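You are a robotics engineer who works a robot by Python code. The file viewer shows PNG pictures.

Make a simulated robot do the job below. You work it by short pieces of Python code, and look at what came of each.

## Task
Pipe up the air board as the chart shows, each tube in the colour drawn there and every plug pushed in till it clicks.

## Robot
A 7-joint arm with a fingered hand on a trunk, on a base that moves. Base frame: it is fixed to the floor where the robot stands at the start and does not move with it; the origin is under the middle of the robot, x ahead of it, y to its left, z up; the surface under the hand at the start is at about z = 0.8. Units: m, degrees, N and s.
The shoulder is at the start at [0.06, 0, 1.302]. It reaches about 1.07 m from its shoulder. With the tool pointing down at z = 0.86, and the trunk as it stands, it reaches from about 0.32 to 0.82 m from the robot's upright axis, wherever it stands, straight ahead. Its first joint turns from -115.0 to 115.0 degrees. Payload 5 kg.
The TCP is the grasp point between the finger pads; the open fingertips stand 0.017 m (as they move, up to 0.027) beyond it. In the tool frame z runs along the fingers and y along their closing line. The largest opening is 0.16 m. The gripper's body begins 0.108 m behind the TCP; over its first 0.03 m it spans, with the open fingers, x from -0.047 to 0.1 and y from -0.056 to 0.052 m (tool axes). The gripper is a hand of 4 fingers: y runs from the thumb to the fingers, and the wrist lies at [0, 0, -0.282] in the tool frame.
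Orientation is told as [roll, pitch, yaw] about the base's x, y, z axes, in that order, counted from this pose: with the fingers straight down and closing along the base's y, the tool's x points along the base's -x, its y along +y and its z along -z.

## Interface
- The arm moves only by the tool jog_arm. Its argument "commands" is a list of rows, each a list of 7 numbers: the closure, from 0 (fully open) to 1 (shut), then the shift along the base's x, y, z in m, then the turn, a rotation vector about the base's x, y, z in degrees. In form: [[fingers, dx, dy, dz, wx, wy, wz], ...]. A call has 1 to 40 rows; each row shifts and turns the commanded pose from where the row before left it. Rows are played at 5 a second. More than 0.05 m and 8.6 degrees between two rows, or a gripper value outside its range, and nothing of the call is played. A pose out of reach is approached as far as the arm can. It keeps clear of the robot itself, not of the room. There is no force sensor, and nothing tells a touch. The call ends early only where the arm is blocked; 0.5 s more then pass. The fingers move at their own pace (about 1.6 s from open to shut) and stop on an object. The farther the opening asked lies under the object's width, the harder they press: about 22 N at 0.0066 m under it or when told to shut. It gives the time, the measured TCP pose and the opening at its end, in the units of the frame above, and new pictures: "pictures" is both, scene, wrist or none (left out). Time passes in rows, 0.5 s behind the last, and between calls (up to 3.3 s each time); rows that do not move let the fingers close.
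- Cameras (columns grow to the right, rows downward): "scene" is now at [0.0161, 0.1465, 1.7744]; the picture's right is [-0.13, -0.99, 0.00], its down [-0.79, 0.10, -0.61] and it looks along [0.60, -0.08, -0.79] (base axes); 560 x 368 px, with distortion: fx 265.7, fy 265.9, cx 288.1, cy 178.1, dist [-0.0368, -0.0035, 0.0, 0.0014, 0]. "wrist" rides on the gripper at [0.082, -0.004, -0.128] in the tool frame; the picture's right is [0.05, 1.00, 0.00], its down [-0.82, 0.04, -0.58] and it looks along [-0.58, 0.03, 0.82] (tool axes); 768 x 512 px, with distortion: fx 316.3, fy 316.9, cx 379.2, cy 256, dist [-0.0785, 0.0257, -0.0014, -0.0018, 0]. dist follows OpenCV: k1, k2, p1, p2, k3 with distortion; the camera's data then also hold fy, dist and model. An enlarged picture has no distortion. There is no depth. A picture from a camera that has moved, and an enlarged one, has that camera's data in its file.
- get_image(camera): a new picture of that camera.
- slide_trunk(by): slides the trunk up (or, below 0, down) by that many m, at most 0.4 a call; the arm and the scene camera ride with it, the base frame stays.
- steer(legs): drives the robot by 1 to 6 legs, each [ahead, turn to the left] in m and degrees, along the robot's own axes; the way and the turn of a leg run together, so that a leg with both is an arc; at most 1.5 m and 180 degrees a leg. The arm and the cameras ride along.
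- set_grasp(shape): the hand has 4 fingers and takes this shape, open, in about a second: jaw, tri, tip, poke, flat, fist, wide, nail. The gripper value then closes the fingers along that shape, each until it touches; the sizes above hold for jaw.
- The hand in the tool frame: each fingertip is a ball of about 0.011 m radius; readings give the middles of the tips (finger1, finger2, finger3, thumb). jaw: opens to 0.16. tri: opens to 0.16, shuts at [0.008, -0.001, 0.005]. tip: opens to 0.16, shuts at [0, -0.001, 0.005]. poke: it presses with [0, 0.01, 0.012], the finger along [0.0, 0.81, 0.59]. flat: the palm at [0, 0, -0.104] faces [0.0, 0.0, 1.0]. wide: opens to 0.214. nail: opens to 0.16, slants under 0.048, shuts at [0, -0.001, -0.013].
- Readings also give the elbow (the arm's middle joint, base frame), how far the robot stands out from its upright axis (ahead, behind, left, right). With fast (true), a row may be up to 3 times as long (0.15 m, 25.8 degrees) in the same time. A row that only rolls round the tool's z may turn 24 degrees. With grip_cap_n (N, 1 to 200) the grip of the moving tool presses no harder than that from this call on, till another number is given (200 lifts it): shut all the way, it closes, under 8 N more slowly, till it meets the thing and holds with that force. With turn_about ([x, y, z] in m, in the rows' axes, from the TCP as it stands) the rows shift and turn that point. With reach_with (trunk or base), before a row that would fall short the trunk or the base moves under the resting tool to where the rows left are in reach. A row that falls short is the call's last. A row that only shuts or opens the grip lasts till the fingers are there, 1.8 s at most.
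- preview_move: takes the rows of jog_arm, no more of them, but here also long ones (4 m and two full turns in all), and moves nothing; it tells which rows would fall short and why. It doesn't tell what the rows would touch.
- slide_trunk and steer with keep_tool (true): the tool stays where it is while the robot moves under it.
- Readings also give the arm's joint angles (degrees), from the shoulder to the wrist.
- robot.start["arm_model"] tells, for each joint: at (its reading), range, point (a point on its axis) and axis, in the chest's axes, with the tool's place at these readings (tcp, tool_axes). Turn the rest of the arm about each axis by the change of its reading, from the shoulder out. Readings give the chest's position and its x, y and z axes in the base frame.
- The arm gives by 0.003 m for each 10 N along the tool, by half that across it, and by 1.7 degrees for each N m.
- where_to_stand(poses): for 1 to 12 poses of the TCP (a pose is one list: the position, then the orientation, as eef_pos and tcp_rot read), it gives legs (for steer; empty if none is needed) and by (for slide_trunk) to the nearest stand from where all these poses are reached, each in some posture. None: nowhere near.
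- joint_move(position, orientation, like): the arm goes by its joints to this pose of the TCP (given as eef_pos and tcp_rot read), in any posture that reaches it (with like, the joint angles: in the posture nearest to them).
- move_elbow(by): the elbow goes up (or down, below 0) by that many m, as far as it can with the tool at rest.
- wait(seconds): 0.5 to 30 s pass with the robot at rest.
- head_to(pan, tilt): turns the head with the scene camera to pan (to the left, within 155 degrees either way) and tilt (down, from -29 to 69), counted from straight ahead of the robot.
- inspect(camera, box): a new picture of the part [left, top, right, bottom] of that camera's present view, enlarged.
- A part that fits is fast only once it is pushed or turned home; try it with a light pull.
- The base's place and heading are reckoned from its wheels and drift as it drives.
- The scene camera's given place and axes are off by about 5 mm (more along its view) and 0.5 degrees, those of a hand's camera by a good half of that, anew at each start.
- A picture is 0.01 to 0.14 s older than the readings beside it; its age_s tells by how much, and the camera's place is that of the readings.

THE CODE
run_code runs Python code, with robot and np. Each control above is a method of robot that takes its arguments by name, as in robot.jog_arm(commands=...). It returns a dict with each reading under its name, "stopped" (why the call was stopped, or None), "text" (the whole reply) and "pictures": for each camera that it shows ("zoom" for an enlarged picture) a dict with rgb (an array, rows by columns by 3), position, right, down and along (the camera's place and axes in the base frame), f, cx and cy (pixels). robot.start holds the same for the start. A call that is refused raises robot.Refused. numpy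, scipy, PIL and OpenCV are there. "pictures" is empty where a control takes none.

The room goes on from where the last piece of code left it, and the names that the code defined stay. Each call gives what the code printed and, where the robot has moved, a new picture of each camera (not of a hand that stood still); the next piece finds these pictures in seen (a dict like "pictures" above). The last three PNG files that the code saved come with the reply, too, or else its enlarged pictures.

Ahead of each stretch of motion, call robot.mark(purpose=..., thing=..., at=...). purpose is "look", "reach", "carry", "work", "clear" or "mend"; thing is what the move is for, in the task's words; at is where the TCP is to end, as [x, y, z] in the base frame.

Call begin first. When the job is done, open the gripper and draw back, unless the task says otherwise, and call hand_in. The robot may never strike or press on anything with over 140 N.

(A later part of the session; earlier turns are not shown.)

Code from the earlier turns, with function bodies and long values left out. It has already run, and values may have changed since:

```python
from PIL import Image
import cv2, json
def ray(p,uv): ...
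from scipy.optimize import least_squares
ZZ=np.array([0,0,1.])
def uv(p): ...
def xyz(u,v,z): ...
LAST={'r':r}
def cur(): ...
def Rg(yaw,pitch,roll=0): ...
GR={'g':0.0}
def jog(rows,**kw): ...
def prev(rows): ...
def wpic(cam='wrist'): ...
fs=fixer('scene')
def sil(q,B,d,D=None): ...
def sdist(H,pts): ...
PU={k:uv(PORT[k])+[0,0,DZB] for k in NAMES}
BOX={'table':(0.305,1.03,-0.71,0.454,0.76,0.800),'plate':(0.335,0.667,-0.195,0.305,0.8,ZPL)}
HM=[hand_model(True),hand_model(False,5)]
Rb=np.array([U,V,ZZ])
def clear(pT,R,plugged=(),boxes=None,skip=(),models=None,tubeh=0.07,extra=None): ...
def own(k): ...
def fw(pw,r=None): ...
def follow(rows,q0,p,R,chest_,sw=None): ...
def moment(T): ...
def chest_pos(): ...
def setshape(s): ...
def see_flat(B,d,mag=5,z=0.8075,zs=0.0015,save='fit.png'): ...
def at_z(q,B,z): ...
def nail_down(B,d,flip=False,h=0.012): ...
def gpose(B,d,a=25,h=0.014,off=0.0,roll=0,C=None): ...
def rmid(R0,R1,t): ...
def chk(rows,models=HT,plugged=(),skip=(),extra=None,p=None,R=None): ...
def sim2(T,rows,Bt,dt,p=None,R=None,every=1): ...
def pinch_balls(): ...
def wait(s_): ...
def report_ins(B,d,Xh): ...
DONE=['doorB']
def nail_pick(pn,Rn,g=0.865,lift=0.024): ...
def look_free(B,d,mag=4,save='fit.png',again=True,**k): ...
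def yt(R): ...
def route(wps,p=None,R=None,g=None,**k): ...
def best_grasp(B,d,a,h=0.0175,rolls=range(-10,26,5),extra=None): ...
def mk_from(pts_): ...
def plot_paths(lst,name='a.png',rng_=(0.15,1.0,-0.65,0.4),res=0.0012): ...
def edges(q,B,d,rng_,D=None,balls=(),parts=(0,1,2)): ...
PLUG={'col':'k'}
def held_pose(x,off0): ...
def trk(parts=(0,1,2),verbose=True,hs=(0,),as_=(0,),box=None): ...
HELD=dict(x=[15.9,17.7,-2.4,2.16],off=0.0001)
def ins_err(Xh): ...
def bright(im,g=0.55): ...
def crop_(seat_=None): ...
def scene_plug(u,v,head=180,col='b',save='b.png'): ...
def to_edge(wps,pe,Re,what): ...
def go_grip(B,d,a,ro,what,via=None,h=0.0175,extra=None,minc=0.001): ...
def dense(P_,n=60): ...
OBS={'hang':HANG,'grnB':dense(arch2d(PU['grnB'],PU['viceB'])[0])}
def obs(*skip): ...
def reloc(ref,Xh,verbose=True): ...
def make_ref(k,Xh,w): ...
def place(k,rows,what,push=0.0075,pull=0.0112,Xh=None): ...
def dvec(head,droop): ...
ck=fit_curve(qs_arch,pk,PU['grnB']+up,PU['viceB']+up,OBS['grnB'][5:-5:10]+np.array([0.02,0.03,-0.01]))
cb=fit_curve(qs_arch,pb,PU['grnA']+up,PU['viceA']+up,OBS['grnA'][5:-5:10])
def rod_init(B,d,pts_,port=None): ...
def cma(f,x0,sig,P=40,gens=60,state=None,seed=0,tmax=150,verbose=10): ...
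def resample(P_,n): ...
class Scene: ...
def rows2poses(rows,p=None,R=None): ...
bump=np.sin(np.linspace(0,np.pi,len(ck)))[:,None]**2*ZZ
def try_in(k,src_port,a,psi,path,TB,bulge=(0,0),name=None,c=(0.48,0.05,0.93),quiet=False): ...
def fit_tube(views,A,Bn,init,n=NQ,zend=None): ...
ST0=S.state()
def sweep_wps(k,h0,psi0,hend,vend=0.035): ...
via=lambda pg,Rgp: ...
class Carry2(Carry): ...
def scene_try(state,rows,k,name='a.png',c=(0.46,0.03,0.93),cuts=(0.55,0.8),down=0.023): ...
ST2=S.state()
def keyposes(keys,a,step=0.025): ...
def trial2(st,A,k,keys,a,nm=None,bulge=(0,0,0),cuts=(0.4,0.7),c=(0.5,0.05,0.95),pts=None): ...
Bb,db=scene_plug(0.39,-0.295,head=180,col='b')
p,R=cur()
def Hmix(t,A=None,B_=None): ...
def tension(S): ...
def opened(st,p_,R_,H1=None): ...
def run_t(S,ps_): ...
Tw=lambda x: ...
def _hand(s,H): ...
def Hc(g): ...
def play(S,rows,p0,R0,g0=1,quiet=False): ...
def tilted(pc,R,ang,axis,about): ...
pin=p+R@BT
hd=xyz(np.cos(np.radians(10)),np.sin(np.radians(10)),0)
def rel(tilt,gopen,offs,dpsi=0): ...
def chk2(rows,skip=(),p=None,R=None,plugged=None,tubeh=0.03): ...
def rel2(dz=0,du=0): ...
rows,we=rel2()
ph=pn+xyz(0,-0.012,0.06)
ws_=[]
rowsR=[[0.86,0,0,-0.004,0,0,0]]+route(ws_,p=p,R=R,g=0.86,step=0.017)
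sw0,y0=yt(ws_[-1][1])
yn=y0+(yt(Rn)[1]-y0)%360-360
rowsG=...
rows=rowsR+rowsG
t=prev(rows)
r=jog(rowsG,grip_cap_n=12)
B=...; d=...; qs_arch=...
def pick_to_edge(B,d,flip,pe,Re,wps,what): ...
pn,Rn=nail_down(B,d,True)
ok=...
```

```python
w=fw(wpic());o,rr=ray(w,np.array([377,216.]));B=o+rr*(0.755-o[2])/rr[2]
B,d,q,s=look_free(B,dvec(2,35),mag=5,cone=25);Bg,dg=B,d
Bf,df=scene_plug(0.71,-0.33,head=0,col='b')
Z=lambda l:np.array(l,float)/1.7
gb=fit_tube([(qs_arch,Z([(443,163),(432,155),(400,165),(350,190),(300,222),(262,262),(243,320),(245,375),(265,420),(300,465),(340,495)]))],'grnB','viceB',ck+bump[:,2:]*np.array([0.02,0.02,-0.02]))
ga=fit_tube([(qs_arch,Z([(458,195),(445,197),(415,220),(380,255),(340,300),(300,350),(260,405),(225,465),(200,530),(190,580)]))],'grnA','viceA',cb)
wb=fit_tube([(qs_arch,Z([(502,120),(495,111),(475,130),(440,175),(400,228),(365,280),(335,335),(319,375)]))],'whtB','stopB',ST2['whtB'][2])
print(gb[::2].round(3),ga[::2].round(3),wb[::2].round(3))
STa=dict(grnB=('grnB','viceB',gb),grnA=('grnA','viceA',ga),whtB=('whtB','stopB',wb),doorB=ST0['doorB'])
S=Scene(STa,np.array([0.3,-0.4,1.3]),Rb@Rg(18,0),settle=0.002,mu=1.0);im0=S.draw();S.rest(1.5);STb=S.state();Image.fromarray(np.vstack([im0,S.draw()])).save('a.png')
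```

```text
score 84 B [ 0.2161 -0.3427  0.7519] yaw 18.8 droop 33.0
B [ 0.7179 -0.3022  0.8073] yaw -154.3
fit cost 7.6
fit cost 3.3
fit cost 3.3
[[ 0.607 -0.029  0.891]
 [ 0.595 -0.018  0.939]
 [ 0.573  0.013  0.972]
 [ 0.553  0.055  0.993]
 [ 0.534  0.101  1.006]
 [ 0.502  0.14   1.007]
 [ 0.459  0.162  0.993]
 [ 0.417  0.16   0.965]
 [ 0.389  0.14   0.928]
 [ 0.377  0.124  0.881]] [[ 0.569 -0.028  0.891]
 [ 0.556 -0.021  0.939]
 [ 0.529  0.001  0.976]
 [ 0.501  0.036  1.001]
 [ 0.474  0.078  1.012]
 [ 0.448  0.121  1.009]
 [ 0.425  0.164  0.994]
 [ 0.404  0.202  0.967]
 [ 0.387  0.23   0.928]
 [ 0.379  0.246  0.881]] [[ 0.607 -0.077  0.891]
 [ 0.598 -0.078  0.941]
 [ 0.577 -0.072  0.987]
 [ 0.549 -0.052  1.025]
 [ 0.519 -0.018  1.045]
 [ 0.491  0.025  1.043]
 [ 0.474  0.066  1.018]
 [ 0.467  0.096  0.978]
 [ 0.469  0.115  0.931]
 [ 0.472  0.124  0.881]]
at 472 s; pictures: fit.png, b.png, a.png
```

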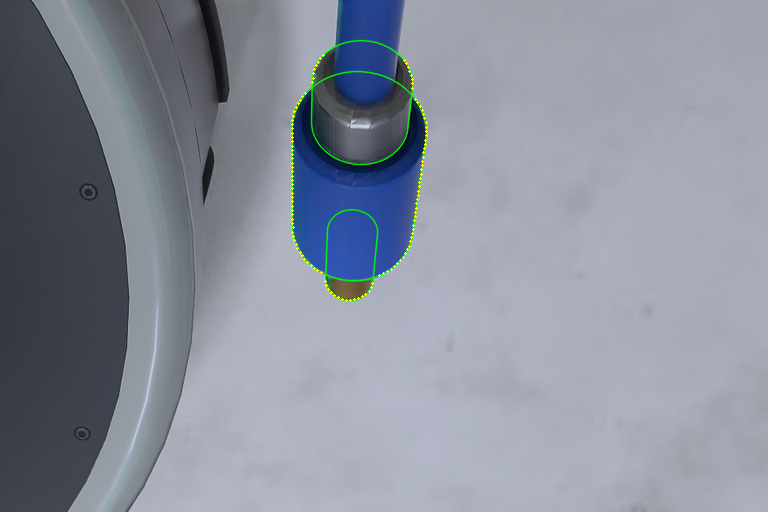

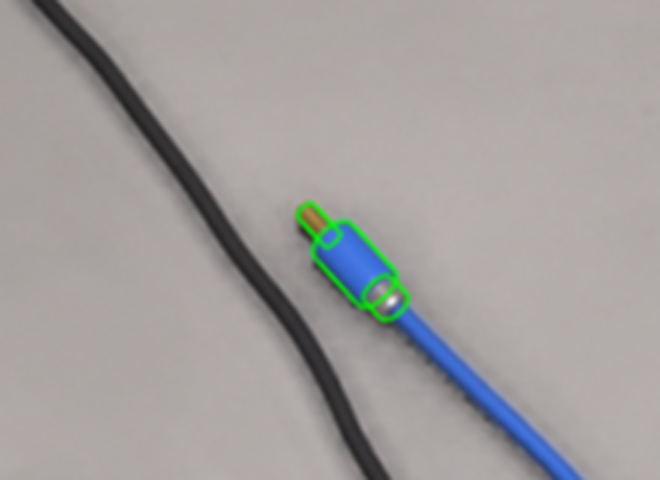

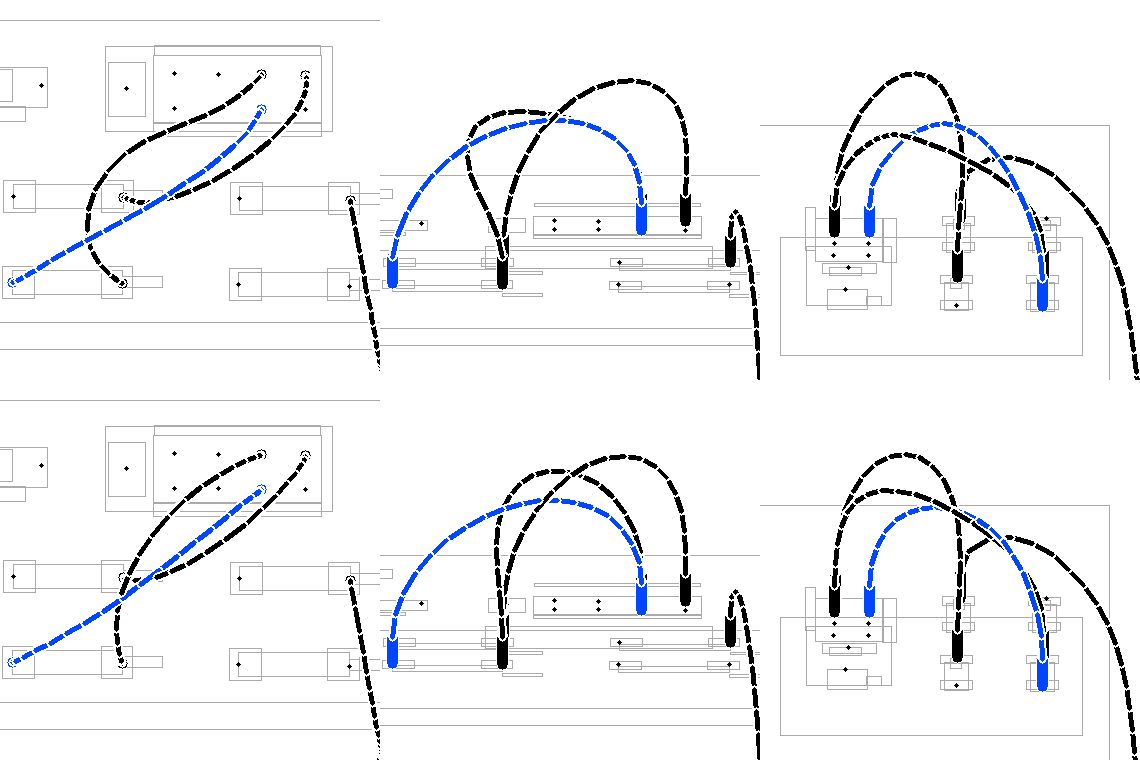

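```python
for k,v in (('grnB',gb),('grnA',ga),('whtB',wb)): OBS[k]=dense(v)
def turn_in(B,d,a,ro,what):
    pg,Rgp=gpose(B,d,a,h=0.018,roll=ro);sw,yw=yt(Rgp);p,R=cur();y0=yt(R)[1];yw=y0+(yw-y0)%360;pa=pg+0.03*Rgp[:,0];pu=uv(p);pau=uv(pa)
    wps=[(xyz(0.207,pu[1],0.838),(sw*0.05,y0+0.1*(yw-y0)),0.35),(xyz(0.195,0.5*(pu[1]+pau[1]),0.853),(sw*0.3,y0+0.5*(yw-y0)),0.6),(xyz(0.2,pau[1],0.828),(sw*0.8,yw-22),0.7),(pa,(sw,yw),0.76)]
    rows=route(wps,step=0.03,rstep=8);t=prev(rows);Bu=uv(B);du=Rb@d;e=Bu-du*[1,1,0]*(0.305-Bu[0])/-du[0];e[2]=0.803
    c=chk(rows,extra=np.vstack([obs(),dense(np.array([Bu,Bu-0.05*du,e,e-0.1*du*[1,1,0]]))]));print(follow(rows,LAST['r']['joint angles'],p,R,chest_pos()).round(0)[::5])
    if 'every row' not in t or c<0.002: return None
    robot.mark(purpose='reach',thing=what,at=list(map(float,pg)));r=jog(rows,grip_cap_n=12)
    return None if r['stopped'] else look_free(B,d,mag=5,cone=22,depths=(-0.008,0,0.008))
B,d=Bg,dg;A_=19;RO_=best_grasp(B,d,A_,h=0.018,rolls=range(-10,16,3))
res=turn_in(B,d,A_,RO_,'blue plug, end-on grip')
if res and res[3]>85:
    B,d=res[:2];p,R=cur();RO_=best_grasp(B,d,A_,h=0.018,rolls=range(RO_-4,RO_+5,2))
    res=go_grip(B,d,A_,RO_,'blue plug, end-on grip',via=lambda pg,Rgp:[(0.5*p+0.5*pg,rmid(R,Rgp,0.5),0.82)],h=0.018,minc=0.0)
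```

```text
a 19 [(np.float64(-15.8), -10), (np.float64(-12.2), -7), (np.float64(-9.3), -4), (np.float64(-7.5), -1), (np.float64(-5.0), 2), (np.float64(-2.4), 5), (np.float64(0.3), 8), (np.float64(3.3), 11), (np.float64(5.6), 14)]
26 rows: every row is in reach
fingertips at the last pose, as now bent (base frame): [[0.241, -0.171, 0.841], [0.263, -0.189, 0.8], [0.28, -0.143, 0.805], [0.345, -0.35, 0.764]]
28 37 36 32 29 28 26 25 21 18 20 24 20 11 8 13 16 13 14 20 29 40 48 41 27 19 ('f3', 'tube')
[[  37.   67.   -2.  112.   26.    3.    2.    1.]
 [  33.   61.   -5.  115.    5.    9.  -18.    1.]
 [  32.   61.   -5.  113.  -14.   15.  -40.    1.]
 [  31.   63.   -2.  108.  -32.   27.  -65.    1.]
 [  32.   70.    3.   97.  -46.   46.  -98.    1.]
 [  30.   84.    7.   79.  -55.   67. -135.    1.]]
t 477.7 stop None uvz [ 0.2086 -0.3502  0.7866] rot [14.8, 36.3, 35.8] open 0.0378 q [29.7, 83.5, 5.7, 78.7, -53.3, 66.2, -136.2] chest [-0.0757, 0.0004, 1.3611]
score 118 B [ 0.2192 -0.3412  0.7514] yaw 19.4 droop 32.4
a 19 [(np.float64(0.3), 10), (np.float64(1.4), 12), (np.float64(2.5), 14), (np.float64(3.6), 16), (np.float64(2.7), 18)]
2 rows: every row is in reach
fingertips at the last pose, as now bent (base frame): [[0.263, -0.158, 0.823], [0.311, -0.226, 0.767], [0.3, -0.129, 0.786], [0.341, -0.279, 0.755]]
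19 3 ('f3', 'table')
[  27.   88.    7.   71.  -53.   71. -140.    1.]
t 478.6 stop None uvz [ 0.234  -0.3414  0.7662] rot [16.3, 36.2, 37.6] open 0.0236 q [27.5, 87.9, 6.6, 71.8, -53.2, 70.0, -139.1] chest [-0.0751, 0.0007, 1.362]
t 478.6 sc 104 a 17.5 skew 0.0 h 15.69 off 0.56 y 0.68 open 0.0236
t 479.3 stop None uvz [ 0.2364 -0.3402  0.7678] rot [16.5, 36.1, 37.7] open 0.0209 q [27.5, 87.7, 6.7, 71.9, -53.0, 70.2, -139.2] chest [-0.0747, 0.0008, 1.3619]
t 479.3 sc 104 a 18.8 skew -0.5 h 17.98 off 1.54 y -0.73 open 0.0209
t 479.9 stop None uvz [ 0.2369 -0.3418  0.7686] rot [16.4, 36.2, 37.8] open 0.02 q [27.5, 87.6, 6.6, 71.9, -53.1, 70.3, -139.5] chest [-0.0758, 0.0008, 1.3612]
t 479.9 sc 112 a 18.6 skew -0.4 h 18.62 off 0.59 y 0.37 open 0.0200
t 480.2 stop None uvz [ 0.2368 -0.3419  0.7687] rot [16.3, 36.2, 37.9] open 0.0213 q [27.5, 87.6, 6.6, 71.9, -53.2, 70.3, -139.4] chest [-0.0759, 0.0009, 1.3612]
t 480.2 sc 112 a 18.6 skew -0.3 h 18.88 off 0.22 y 0.69 open 0.0213
t 481.5 stop None uvz [ 0.237  -0.3421  0.7686] rot [16.5, 36.3, 38.0] open 0.0113 q [27.4, 87.6, 6.6, 71.8, -53.2, 70.4, -139.5] chest [-0.0758, 0.0009, 1.3612]
t 481.5 sc 68 n [29, 46, 20] h 18.04 a 17.7 skew -1.2 y 2.32
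at 482 s; pictures: scene, wrist, fit.png
```

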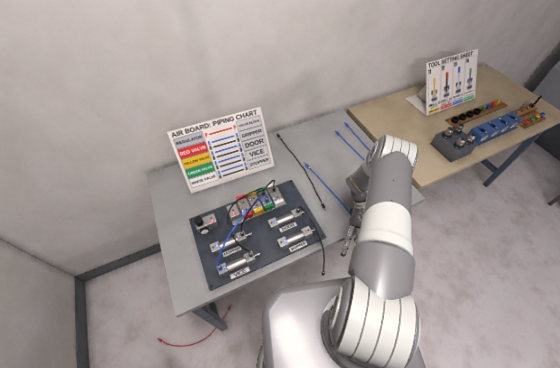

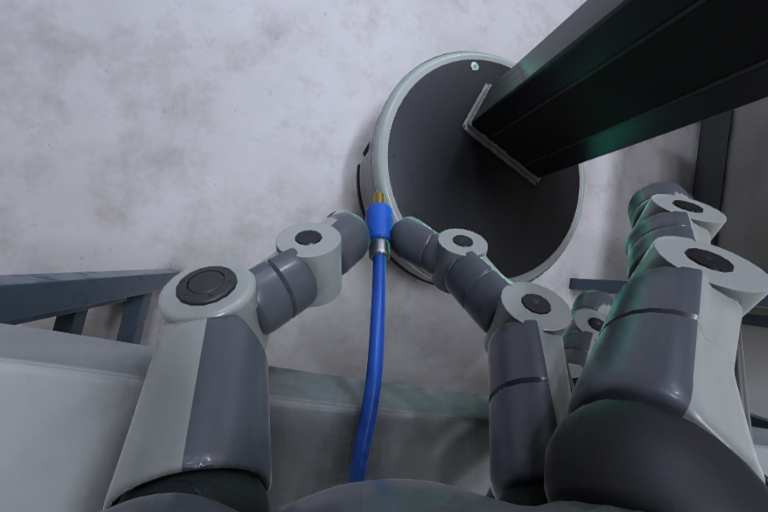

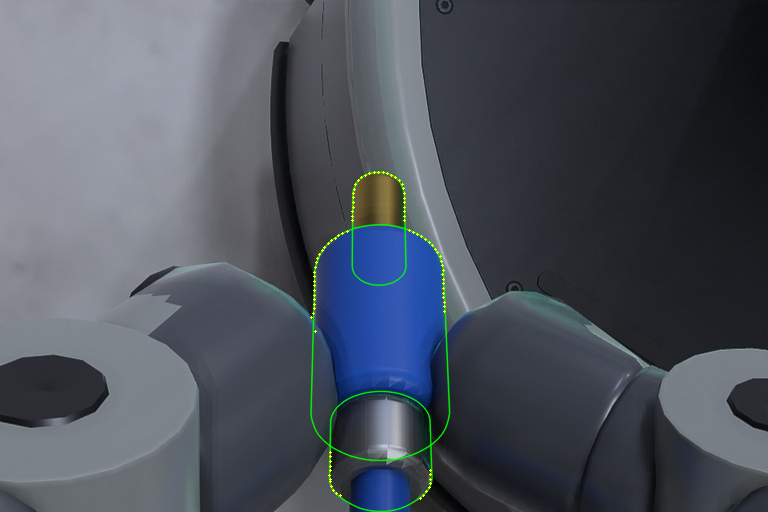

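```python
B,d=HELD['B'],HELD['d'];p,R=cur()
lay=np.array([[0.305,-0.339,0.804],[0.45,-0.333,0.803],[0.6,-0.318,0.803],uv(Bf-0.03*df),uv(Bf)])
X0,M=rod_init(uv(B),Rb@d,lay)
def end_r(X):
    Y=X[:,6:];return (np.maximum(Y[...,1]+0.2,0)*np.maximum(0.56-Y[...,0],0)).sum(1)*2000+np.maximum(X[:,-1,1]+0.28,0)*300
legs=np.vstack([OBS['hang']]+[OBS[k][OBS[k][:,2]<0.925] for k in('grnA','grnB','whtB')])
CY=Carry2('whtA',X0,22,35,K=4,endcost=end_r,psir=(26,44),soft=legs,wsoft=3.,mus=((0.5,0.06,0.02),(1.0,-0.06,-0.02)));CY.gates=((-4,np.array([0.545,-0.105,0.897]),0.008),)
x0=CY.line([(0.26,-0.31,0.85,0,45,25),(0.36,-0.24,0.95,10,30,35),(0.47,-0.17,0.95,10,10,35),(0.54,-0.11,0.90,3,3,35)])
SS=cma(CY,x0,CY.sig*0.5,P=28,gens=120,tmax=170);xs=SS['best'][1];CY.show(xs,'b.png')
rowsC=CY.rows(xs);T=mk_from(lay);PB=sim2(T,rowsC,HELD['Bt'],HELD['dt']);T.rest(2);print(moment(T)*1e3,T.end())
S=Scene(STa,uv(p),Rb@R,settle=0.05,mu=1.0);play(S,rowsC+[[1,0,0,-0.023/3,0,0,0]]*3,p,R);S.rest(0.5);print(S.read());Image.fromarray(S.draw(c=(0.52,-0.02,0.95))).save('a.png');stI=S.state()
```

```text
10 42.36 81.69 s 1.01 | 20 31.02 55.60 s 0.89 | 30 22.35 36.10 s 0.71 | 40 15.63 23.83 s 0.36 | 50 13.56 21.55 s 0.25 | 60 13.24 21.11 s 0.20 | 70 12.71 19.69 s 0.16 | 80 11.91 17.64 s 0.16 | 90 11.57 16.55 s 0.15 | 100 10.77 16.26 s 0.16 | {'rate': 0.0, 'len': 5.9, 'joints': 0.0, 'rigid': 0.0, 'soft': 0.0, 'hinge': 0.6, 'other': 3.6, 'hand': 0.0, 'cross': 0.0, 'end': 0.0, 'psi': 0.1}
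hinge 4 0 -3 -3 -2 -1 -1 -1 -1 -1 -1 -1 -1 -1 -1 -1 -1 -1 0 1 1 1 1 1 1 1
other -1 -1 -1 -4 -7 -9 -10 -10 -11 -13 -14 -14 -14 -14 -13 -11 -10 -9 -8 -7 -6 -6 -5 -5 -5 -5
rigid 1 5 16 35 50 50 50 50 50 50 50 50 50 50 50 50 50 47 37 24 15 11
soft 35 35 35 35 35 35 35 29 22 35 35 35 35 35 35 35 35 33 24 21 23 18
tube-hand 25 15 1 1 16 26 28 28 28 29 29 29 29 29 29 28 28 26 21 19 18 17
tube-tube 50 50 50 50 50 50 50 50 50 50 50 50 50 50 50 50 50 50 50 50 43 39 33 33 33 33
q min [   3.   54.    7.   67.  -55.   11. -155.] max [  33.   86.   30.  102.  -37.   83. -103.] end [  15.   62.   23.  102.  -43.   11. -103.] psi 26 length 0.55 end [ 0.77  -0.285  0.799]
[[  0.34  -0.35   0.86  -9.01  51.93  26.29]
 [  0.41  -0.24   0.9    7.26  33.11  28.72]
 [  0.5   -0.16   0.95  -0.8   16.96  27.13]
 [  0.53  -0.13   0.93 -18.2   19.32  30.76]]
cost 10.4
hinge mNm [ 5.  5.  5.  5.  5.  5.  5.  4.  4.  3.  3.  2.  2.  2.  2.  1.  1.  1.  2.  5. 13. 14. 13.]
other [ -2.  -3.  -3.  -5.  -6.  -8. -10. -11. -11. -13. -13. -13. -12. -12. -12. -10.  -9.  -7.  -6.  -5.  -3.  -2.  -2.]
end [ 0.825 -0.264  0.807] [ 0.13 -0.99 -0.1 ] top [ 0.636 -0.062  0.979]
[-0.1293 12.7985 -2.3094] (array([ 0.8247, -0.2636,  0.8068]), array([ 0.1335, -0.9855, -0.105 ]))
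 tension 0.2 0.2 0.2 0.2 0.2 0.2 0.2 0.2 0.2 0.2 0.2 0.2 0.2 0.2 0.2 0.2 0.2 0.2 0.2 0.2 0.2 0.2 0.2 0.2 0.2
(0, 0, np.float64(0.15039958701935258))
at 482 s; pictures: b.png, a.png
```

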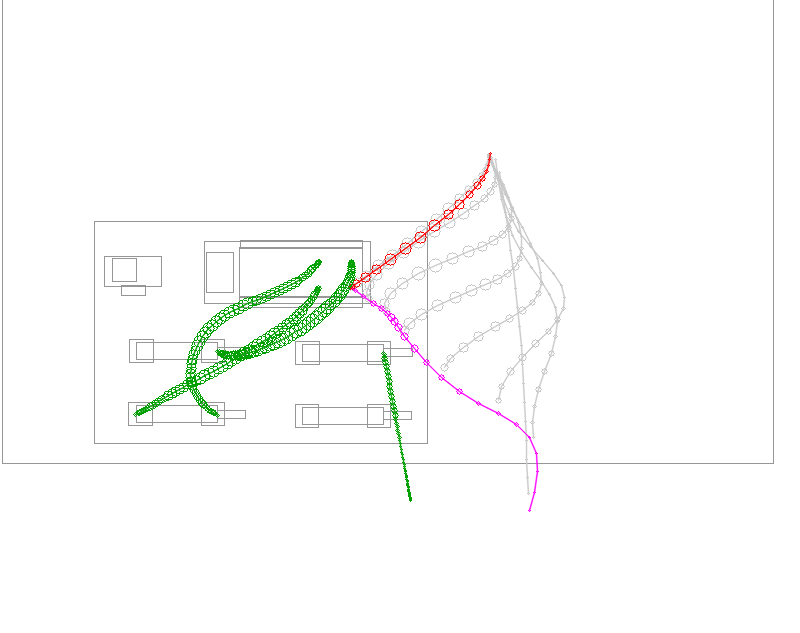

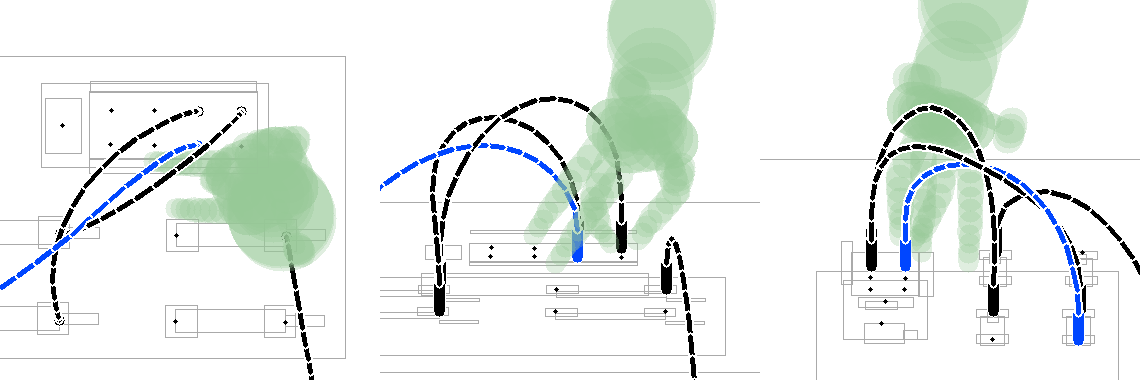

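```python
def end_far(k,dist=0.385,vmax=-0.36):
    def f(X):
        Y=X[:,6:];return (np.maximum(Y[...,1]+0.2,0)*np.maximum(0.5-Y[...,0],0)).sum(1)*2000+np.maximum(dist-np.linalg.norm(X[:,-1,:2]-PU[k][:2],axis=1),0)*700+np.maximum(X[:,-1,1]-vmax,0)*700
    return f
CY=Carry2('whtA',X0,31,32,K=4,endcost=end_far('whtA'),psir=(26,40),soft=legs,wsoft=3.,mus=((0.7,0,0),));CY.gates=((-3,np.array([0.553,-0.098,0.894]),0.008),)
x0=CY.line([(0.33,-0.27,0.87,5,40,22),(0.49,-0.20,1.02,32,15,15),(0.57,-0.31,1.19,36,0,10),(0.54,-0.21,1.0,15,3,20)])
SS=cma(CY,x0,CY.sig*0.4,P=28,gens=140,tmax=170);xs=SS['best'][1];CY.show(xs,'b.png')
rowsC=CY.rows(xs);T=mk_from(lay);PB=sim2(T,rowsC,HELD['Bt'],HELD['dt']);T.rest(2);print(moment(T)*1e3,T.end())
plot_paths([(T.pts(),(0,0,255)),(CY.Xs[-1][1:],(255,0,0)),(CY.B,(255,0,255))],name='a.png')
```

```text
10 54.03 76.74 s 0.80 | 20 45.91 57.86 s 0.68 | 30 42.16 46.74 s 0.40 | 40 42.06 44.90 s 0.28 | 50 41.55 43.51 s 0.27 | 60 40.83 42.38 s 0.22 | 70 39.77 42.10 s 0.17 | 80 39.51 41.05 s 0.14 | 90 39.14 40.60 s 0.09 | 100 38.70 39.83 s 0.06 | 110 38.42 40.08 s 0.05 | 120 38.42 39.49 s 0.05 | 130 38.33 39.06 s 0.03 | 140 38.21 39.07 s 0.02 | {'rate': 0.1, 'len': 10.1, 'joints': 0.0, 'rigid': 0.0, 'soft': 0.0, 'hinge': 0.2, 'other': 27.2, 'hand': 0.0, 'cross': 0.0, 'end': 0.0, 'psi': 0.0}
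hinge 5 4 4 3 3 3 3 3 2 1 1 1 1 2 4 3 0 -2 -2 -1 0 0 0 0 -1 -1 -2 -2 -3 -3 -4 -3 -3 -3 -2
other -2 -4 -5 -7 -8 -10 -12 -13 -15 -16 -17 -18 -19 -22 -25 -27 -26 -26 -25 -21 -18 -15 -13 -11 -10 -9 -8 -8 -8 -8 -8 -7 -7 -7 -8
rigid 6 11 16 23 39 50 50 50 50 50 50 50 50 50 50 50 50 50 50 50 50 50 50 50 50 50 50 50 33 18 11
soft 35 35 35 35 32 32 35 35 35 35 35 35 35 35 35 35 35 35 35 35 35 35 35 35 35 35 35 35 26 26 18
tube-hand 25 26 26 27 28 28 29 29 30 30 31 31 31 32 34 34 34 34 33 32 31 30 29 28 24 19 16 15 17 21 24
tube-tube 50 50 50 50 50 50 50 50 50 50 50 50 50 50 50 50 50 50 50 50 50 50 50 50 50 50 50 50 50 49 40 34 34 34 34
q min [  17.   61.    8.   52.  -53.   15. -165.] max [  49.   86.   47.  100.  -27.   97. -121.] end [  17.   63.   25.  100.  -36.   15. -121.] psi 33 length 1.04 end [ 0.625 -0.458  0.8  ]
[[ 0.35 -0.25  0.89 11.48 31.9  23.54]
 [ 0.53 -0.25  1.08 31.63  7.68 20.81]
 [ 0.59 -0.33  1.19 32.29  0.63 13.2 ]
 [ 0.54 -0.21  1.01 17.26  9.07 17.96]]
cost 38.2
hinge mNm [ 5.  5.  5.  5.  6.  5.  5.  4.  4.  3.  3.  2.  3.  5.  7.  4. -2. -6. -7. -6. -3. -1.  0.  2.  5.  6.  3.  1. -2. -5. -8. -9.]
other [ -2.  -3.  -5.  -7.  -9. -10. -11. -13. -14. -15. -15. -17. -19. -22. -24. -24. -25. -25. -22. -21. -18. -15. -13. -12. -13. -13. -13. -14. -14. -14. -13.
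 -12.]
end [ 0.536 -0.49   0.807] [-0.08 -0.97 -0.24] top [ 0.563 -0.149  0.973]
[  0.0039  -9.3629 -11.9278] (array([ 0.5357, -0.4896,  0.8067]), array([-0.0767, -0.9682, -0.2379]))
at 482 s; pictures: b.png, a.png
```

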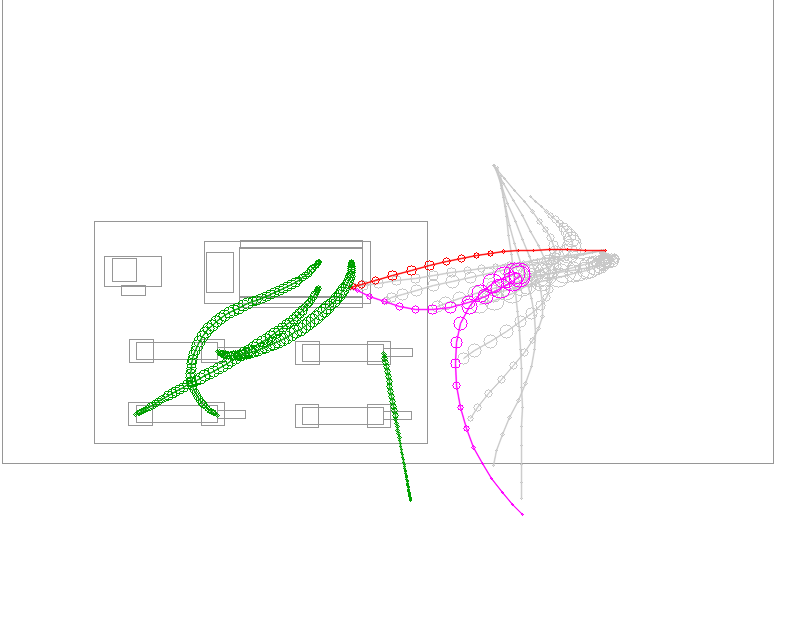

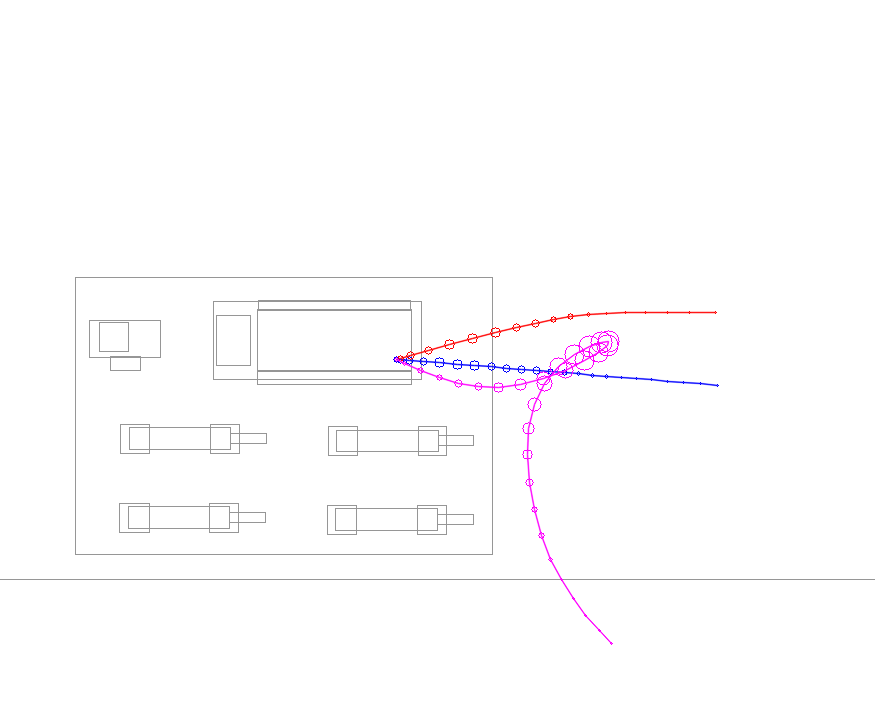

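```python
x2=xs.copy();K_=x2[:-1].reshape(-1,6);K_[2,:2]=[0.605,-0.315];K_[3,:2]=[0.565,-0.205];K_[3,5]=12;K_[1,:2]=[0.535,-0.235];x2[-1]=23;CY.psir=(20,26);CY.gates=()
CY.show(x2,'b.png')
rowsC=CY.rows(x2);T=mk_from(lay);PB=sim2(T,rowsC,HELD['Bt'],HELD['dt']);T.rest(2);print(moment(T)*1e3,T.end())
A=np.array(rowsC);print(np.linalg.norm(A[:,1:4],axis=1).max(),np.linalg.norm(A[:,4:],axis=1).max())
S=Scene(STa,uv(p),Rb@R,settle=0.002,mu=1.0);ps_=rows2poses(rowsC);n0=len(rowsC)-8
S=Scene(STa,*ps_[n0-1],settle=0.002,mu=1.0);play(S,rowsC[n0:]+[[1,0,0,-0.023/3,0,0,0]]*3,Rb.T@ps_[n0-1][0],Rb.T@ps_[n0-1][1]);S.rest(0.5);print(S.read());Image.fromarray(S.draw(c=(0.52,-0.02,0.95))).save('a.png');stI=S.state()
chk2(rowsC+[[1,0,0,-0.025,0,0,0]],skip=own('whtA'));prev(rowsC);
```

```text
{'rate': 0.0, 'len': 9.8, 'joints': 0.0, 'rigid': 0.0, 'soft': 0.0, 'hinge': 3.9, 'other': 27.9, 'hand': 0.0, 'cross': 0.0, 'end': 15.1, 'psi': 0.0}
hinge 5 4 4 3 3 3 3 3 2 1 0 0 0 1 2 2 0 -2 -2 -1 0 1 1 1 0 0 0 0 0 1 2 4 5 6 6
other -2 -4 -5 -7 -8 -10 -12 -13 -15 -16 -17 -18 -19 -21 -25 -27 -26 -26 -25 -21 -18 -15 -13 -11 -10 -9 -8 -8 -8 -8 -9 -9 -10 -11 -11
rigid 6 11 16 23 39 50 50 50 50 50 50 50 50 50 50 50 50 50 50 50 50 50 50 50 50 50 50 50 33 18 11
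soft 35 35 35 35 34 33 35 35 35 35 35 35 35 35 35 35 35 35 35 35 35 35 35 35 35 35 35 29 15 20 17
tube-hand 25 26 26 27 28 28 29 29 30 30 30 31 31 32 33 34 34 34 33 32 31 30 29 28 27 22 19 19 22 27 28
tube-tube 50 50 50 50 50 50 50 50 50 50 50 50 50 50 50 50 50 50 50 50 50 50 50 50 50 50 50 50 50 45 38 28 27 26 26
q min [  12.   61.    8.   51.  -53.    9. -164.] max [  49.   86.   48.  102.  -26.   95. -107.] end [  12.   61.   20.  102.  -33.    9. -107.] psi 23 length 1.03 end [ 0.644 -0.432  0.802]
[[ 0.35 -0.25  0.89 11.48 31.9  23.54]
 [ 0.54 -0.24  1.08 31.63  7.68 20.81]
 [ 0.6  -0.32  1.19 32.29  0.63 13.2 ]
 [ 0.56 -0.2   1.01 17.26  9.07 12.  ]]
cost 56.7
hinge mNm [ 5.  5.  5.  5.  6.  6.  5.  4.  4.  2.  2.  2.  2.  4.  5.  4. -1. -6. -7. -6. -3. -1.  1.  4.  6.  7.  5.  4.  2. -0. -2. -4.]
other [ -2.  -3.  -5.  -7.  -9. -10. -11. -13. -14. -15. -15. -17. -19. -21. -24. -24. -25. -25. -22. -21. -18. -15. -13. -12. -12. -12. -12. -13. -14. -14. -14.
 -12.]
end [ 0.556 -0.478  0.807] [-0.14 -0.94 -0.31] top [ 0.574 -0.143  0.981]
[ -0.0169  -4.4182 -11.4322] (array([ 0.5558, -0.4783,  0.8065]), array([-0.0914, -0.9409, -0.3262]))
0.04580399791905771 5.71226693403658
 tension 0.2 0.2 0.2 0.2 0.2 0.2 0.2 0.2 0.2 0.2 0.2
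(0, 0, np.float64(0.5123515202586604))
 rigid 3 7 13 23 46 71 96 120 136 153 182 218 257 297 333 361 380 386 376 351 315 273 228 185 148 117 88 62 43 30 22 11 ('thumb', 'table')
31 rows: every row is in reach
fingertips at the last pose, as now bent (base frame): [[0.465, 0.165, 0.906], [0.553, 0.113, 0.901], [0.508, 0.203, 0.923], [0.574, 0.088, 0.902]]
at 482 s; pictures: scene, wrist, b.png, a.png
```

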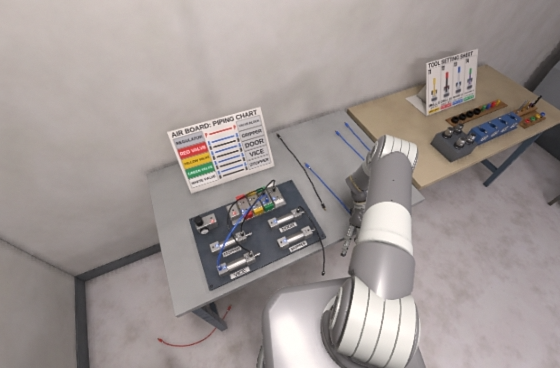

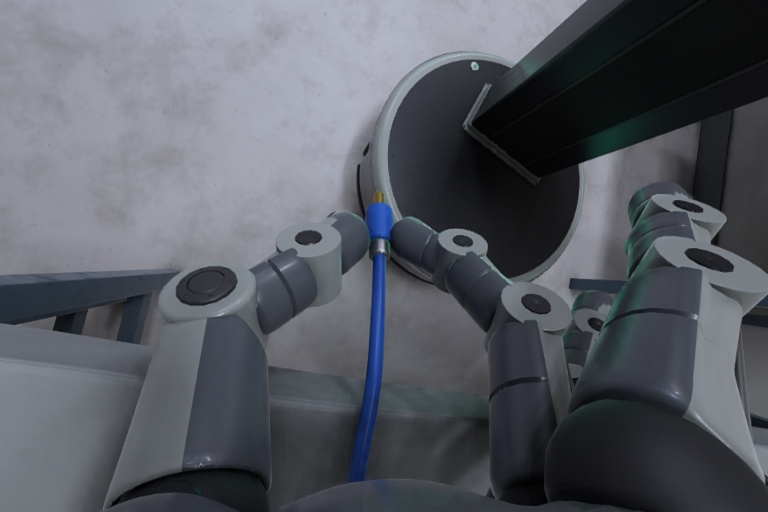

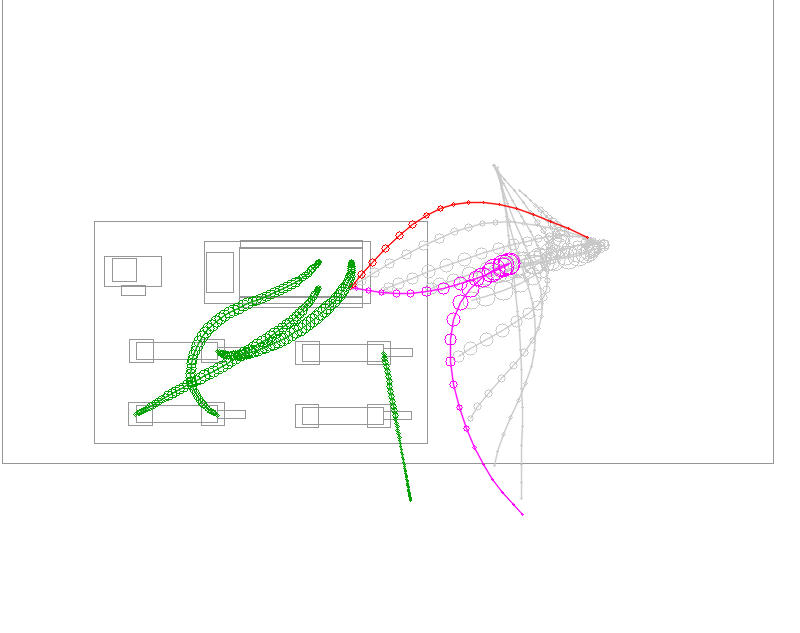

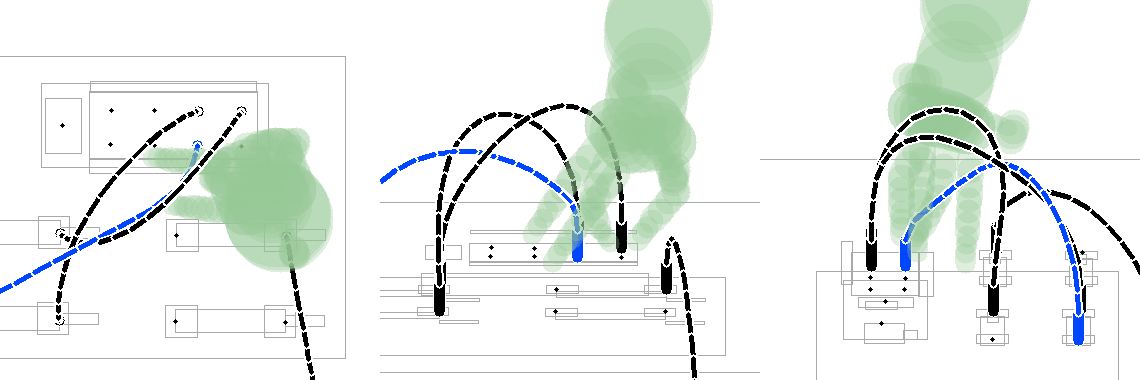

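```python
ok=place('whtA',rowsC,'blue tube, first plug into WHITE VALVE A');print(ok)
```

```text
t 488.2 stop None uvz [ 0.5647 -0.0807  0.9057] rot [1.5, -17.9, 40.1] open 0.0103 q [12.6, 60.8, 19.9, 102.2, -31.9, 8.7, -107.9] chest [-0.0757, 0.0007, 1.3612]
t 488.2 sc 33 n [32, 40, 3] h 17.09 a 20.4 skew 4.3 y 2.14
seen ['whtA', 'P', 'redA', 'redB', 'yelA', 'doorA'] shift [ 0.1  -0.69  0.  ] sd [0.21 0.21 0.34] chi 4.4
tip-hole fwd -3.46 left 2.36 up 10.84 | tilt pin fwd -2.1 left 5.9 | gap 23.66
t 489.9 sc 31 n [32, 41, 13] h 17.32 a 20.5 skew 5.7 y 2.09
tip-hole fwd -1.04 left -0.01 up 2.89 | tilt pin fwd -1.7 left 3.0 | gap 15.76
t 491.0 sc 24 n [38, 11] h 16.65 a 19.0 skew 9.1 y 2.14
tip-hole fwd 1.69 left 2.24 up 1.25 | tilt pin fwd -0.4 left 6.5 | gap 14.06
did not enter
False
at 491 s; pictures: scene, wrist, fit.png
```

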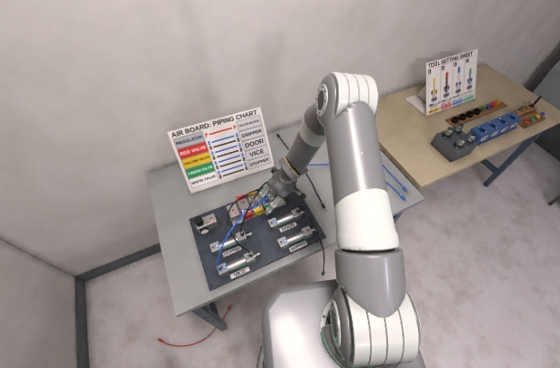

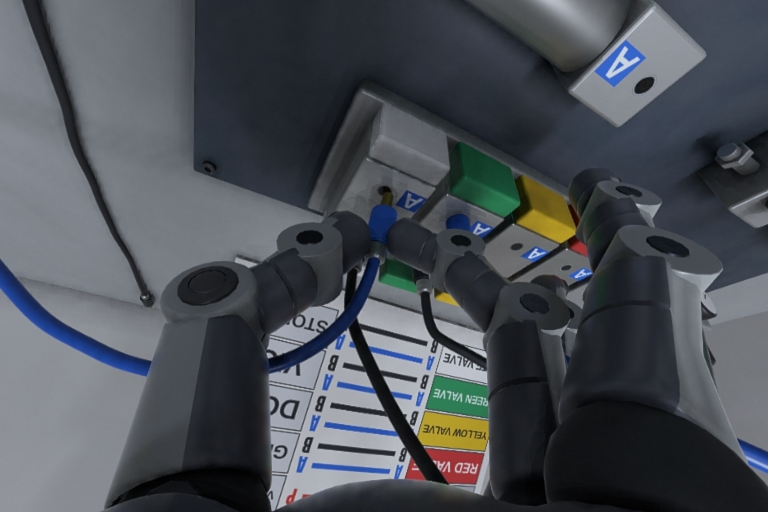

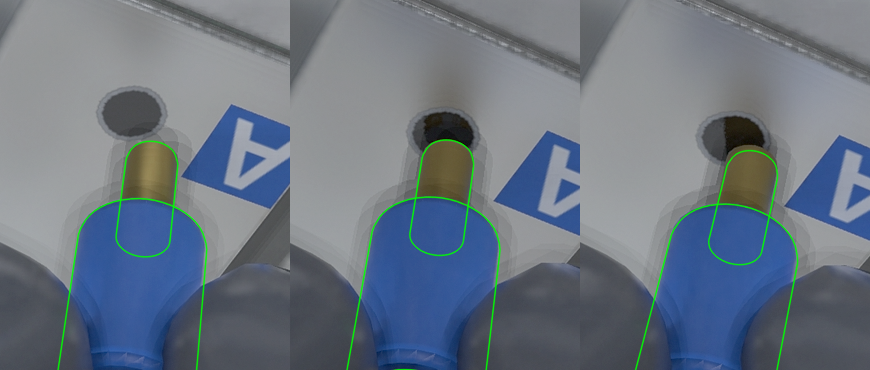

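```python
def refit_contact(Xh,up=-0.0002):
    """refit the held plug from the last picture, knowing that its pin stands on the port's face"""
    q=HELD['q'];p,R=cur();balls=pinch_balls();x0=np.r_[HELD['x'],HELD['off']*1e3];x=x0.copy()
    def W(x): b,dd=held_pose(x[:4],x[4]*1e-3);return p+R@b,R@dd
    for rg in(0.001,0.0005,0.0003):
        E_=edges(q,*W(x),rg,None,balls,(0,1,2))
        def f(y):
            b,dd=W(y);Hs=sil(q,b,dd);r_=np.concatenate([sdist(Hs[j],p_) for j,p_ in E_ if len(p_)]);return np.r_[np.sign(r_)*np.sqrt(np.log1p(r_**2)),(y-x0)/[3,4,3,1.5,5],((b+0.0129*dd-Xh)[2]-up)/0.00005]
        x=least_squares(f,x+1e-3,x_scale=[1,2,2,1,1]).x
    HELD['x']=x[:4];HELD['off']=x[4]*1e-3;HELD['Bt'],HELD['dt']=held_pose(x[:4],HELD['off']);HELD['B'],HELD['d']=W(x);print('refit',x.round(2));report_ins(HELD['B'],HELD['d'],Xh)
def retry(k,lift=0.0085,bias=(-0.0004,-0.0005),push=0.0075,pull=0.0112,rotmax=3.):
    Xh=LAST['Xh'];ims=[];ref=make_ref(k,Xh,fw(LAST['r']['pictures']['wrist']));refit_contact(Xh);ims.append(crop_());p,R=cur();fwd=R[:,2]*[1,1,0];fwd/=np.linalg.norm(fwd);aim=bias[0]*fwd+bias[1]*np.cross(ZZ,fwd)
    def done(ok,why=''):
        print(why);LAST['Xh']=Xh;Image.fromarray(np.hstack(ims)).save('fit.png');return ok
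    def step(rows,parts,seat=False,**kw):
        nonlocal Xh
        r=robot.jog_arm(commands=rows,grip_cap_n=22,pictures='wrist');LAST['r']=r;GR['g']=1;print('open %.4f'%r['opening'],end=' ')
        if r['opening']<0.004: return False
        trk(parts=parts,**kw);X2=reloc(ref,Xh,fw(r['pictures']['wrist']),verbose=False)
        if X2 is not None: Xh=X2
        report_ins(HELD['B'],HELD['d'],Xh);ims.append(crop_(Xh if seat else None));return HELD['s']>12 and not r['stopped']
    e=ins_err(Xh)-aim;rv=np.degrees(np.cross(HELD['d'],-ZZ));rv*=min(1,rotmax/np.linalg.norm(rv));arm=R@(HELD['Bt']+0.0129*HELD['dt']);sh=-e*[1,1,0]-np.cross(np.radians(rv),arm)
    robot.mark(purpose='mend',thing='set the pin from the rim into the port and press it home',at=list(map(float,p+sh-[0,0,0.013])))
    if not step([[1,0,0,lift*0.8,0,0,0],[1,*map(float,sh+[0,0,lift*0.2]),*map(float,rv)]],(0,1,2),as_=(0,)): return done(False,'lost')
    e=ins_err(Xh)-aim;a0=HELD['x'][1]
    if np.hypot(*e[:2])>0.004 or e[2]<0.0003: return done(False,'far off')
    dz=-0.005-e[2];first=[[1,-e[0],-e[1],0,0,0,0]] if np.hypot(*e[:2])>0.001 else []
    if not step(first+[[1,0 if first else -e[0],0 if first else -e[1],dz*0.3,0,0,0],[1,0,0,dz*0.35,0,0,0],[1,0,0,dz*0.35,0,0,0]],(1,2)): return done(False,'lost')
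    if ins_err(Xh)[2]>-0.0025: return done(False,'did not enter')
    return done(True,'entered')
ok=retry('whtA');print(ok)
```

```text
refit [18.07 22.48  8.93  1.99 -1.66]
tip-hole fwd 2.04 left 2.19 up -0.21 | tilt pin fwd -3.8 left 5.8 | gap 12.59
open 0.0098 t 492.2 sc 60 n [34, 40, 14] h 18.86 a 21.6 skew 8.2 y 1.75
tip-hole fwd 0.13 left -0.57 up 3.92 | tilt pin fwd -1.6 left 2.6 | gap 16.80
open 0.0099 t 493.8 sc 44 n [42, 16] h 18.52 a 21.6 skew 8.3 y 1.60
tip-hole fwd -0.46 left -0.40 up -4.18 | tilt pin fwd -1.6 left 2.6 | gap 8.70
entered
True
at 494 s; pictures: scene, wrist, fit.png
```

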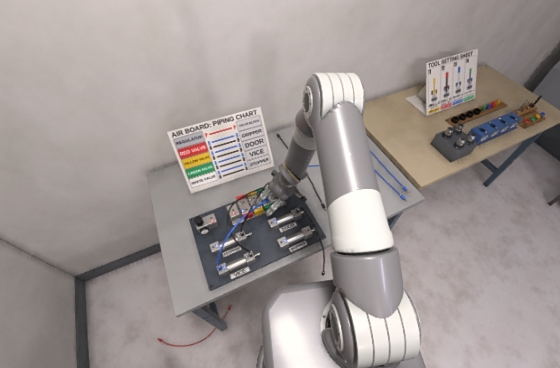

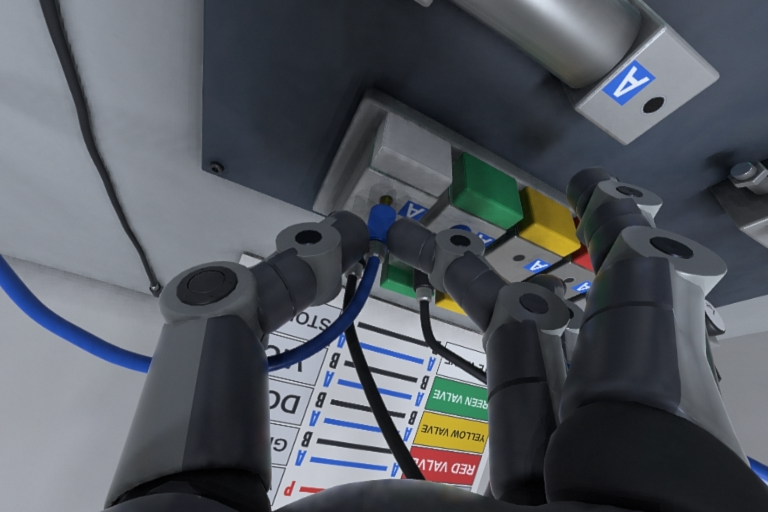

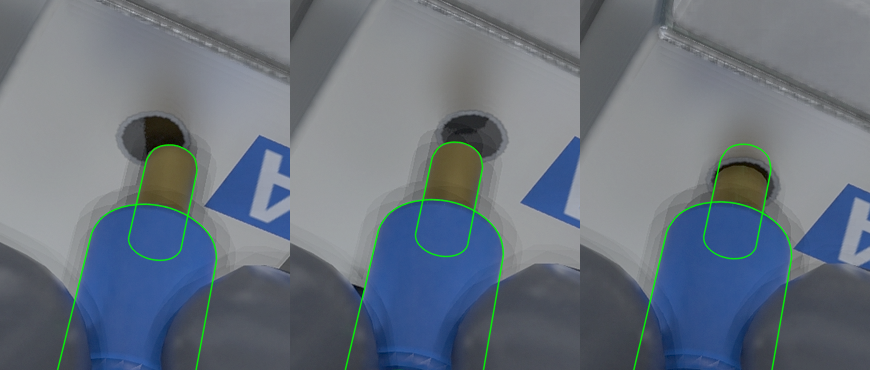

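```python
def finish(k,push=0.0075,pull=0.0112):
    Xh=LAST['Xh'];ims=[];ref=make_ref(k,Xh,fw(LAST['r']['pictures']['wrist']))
    robot.mark(purpose='work',thing='push the plug into its port till it clicks, and try it with a light pull',at=list(map(float,Xh-cur()[1]@HELD['Bt'])))
    def step(rows,**kw):
        nonlocal Xh
        r=robot.jog_arm(commands=rows,grip_cap_n=22,pictures='wrist');LAST['r']=r;GR['g']=1;print('open %.4f z %.4f'%(r['opening'],r['eef_pos'][2]),end=' ')
        trk(parts=(1,2),**kw);X2=reloc(ref,Xh,fw(r['pictures']['wrist']),verbose=False)
        if X2 is not None: Xh=X2
        report_ins(HELD['B'],HELD['d'],Xh);ims.append(crop_(Xh));LAST['Xh']=Xh;Image.fromarray(np.hstack(ims)).save('fit.png');return (HELD['B']-Xh)[2],cur()[0][2]-Xh[2]
    dz=-push-(HELD['B']-Xh)[2];g1,z1=step([[1,0,0,dz/4,0,0,0]]*4,hs=(0,-1))
    if g1>0.0013: print('not home');return False
    g2,z2=step([[1,0,0,pull/3,0,0,0]]*3,hs=(0,1));print('pull: plug moved %.2f mm, hand rose %.2f mm'%((g2-g1)*1e3,(z2-z1)*1e3));ok=g2-g1<0.0009 and z2-z1<0.003
    if ok and k not in DONE: DONE.append(k)
    return ok
print(finish('whtA'))
```

```text
open 0.0099 z 0.8812 t 495.0 sc 34 n [38, 9] h 17.54 a 19.9 skew 6.5 y 1.89
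tip-hole fwd 0.35 left -0.45 up -13.35 | tilt pin fwd 0.9 left 1.4 | gap -0.45
open 0.0093 z 0.8837 t 496.3 sc 37 n [44, 14] h 19.36 a 20.5 skew 6.4 y 1.92
tip-hole fwd -0.29 left -0.33 up -13.65 | tilt pin fwd -0.2 left 1.2 | gap -0.75
pull: plug moved -0.30 mm, hand rose 1.59 mm
True
at 497 s; pictures: scene, wrist, fit.png
```

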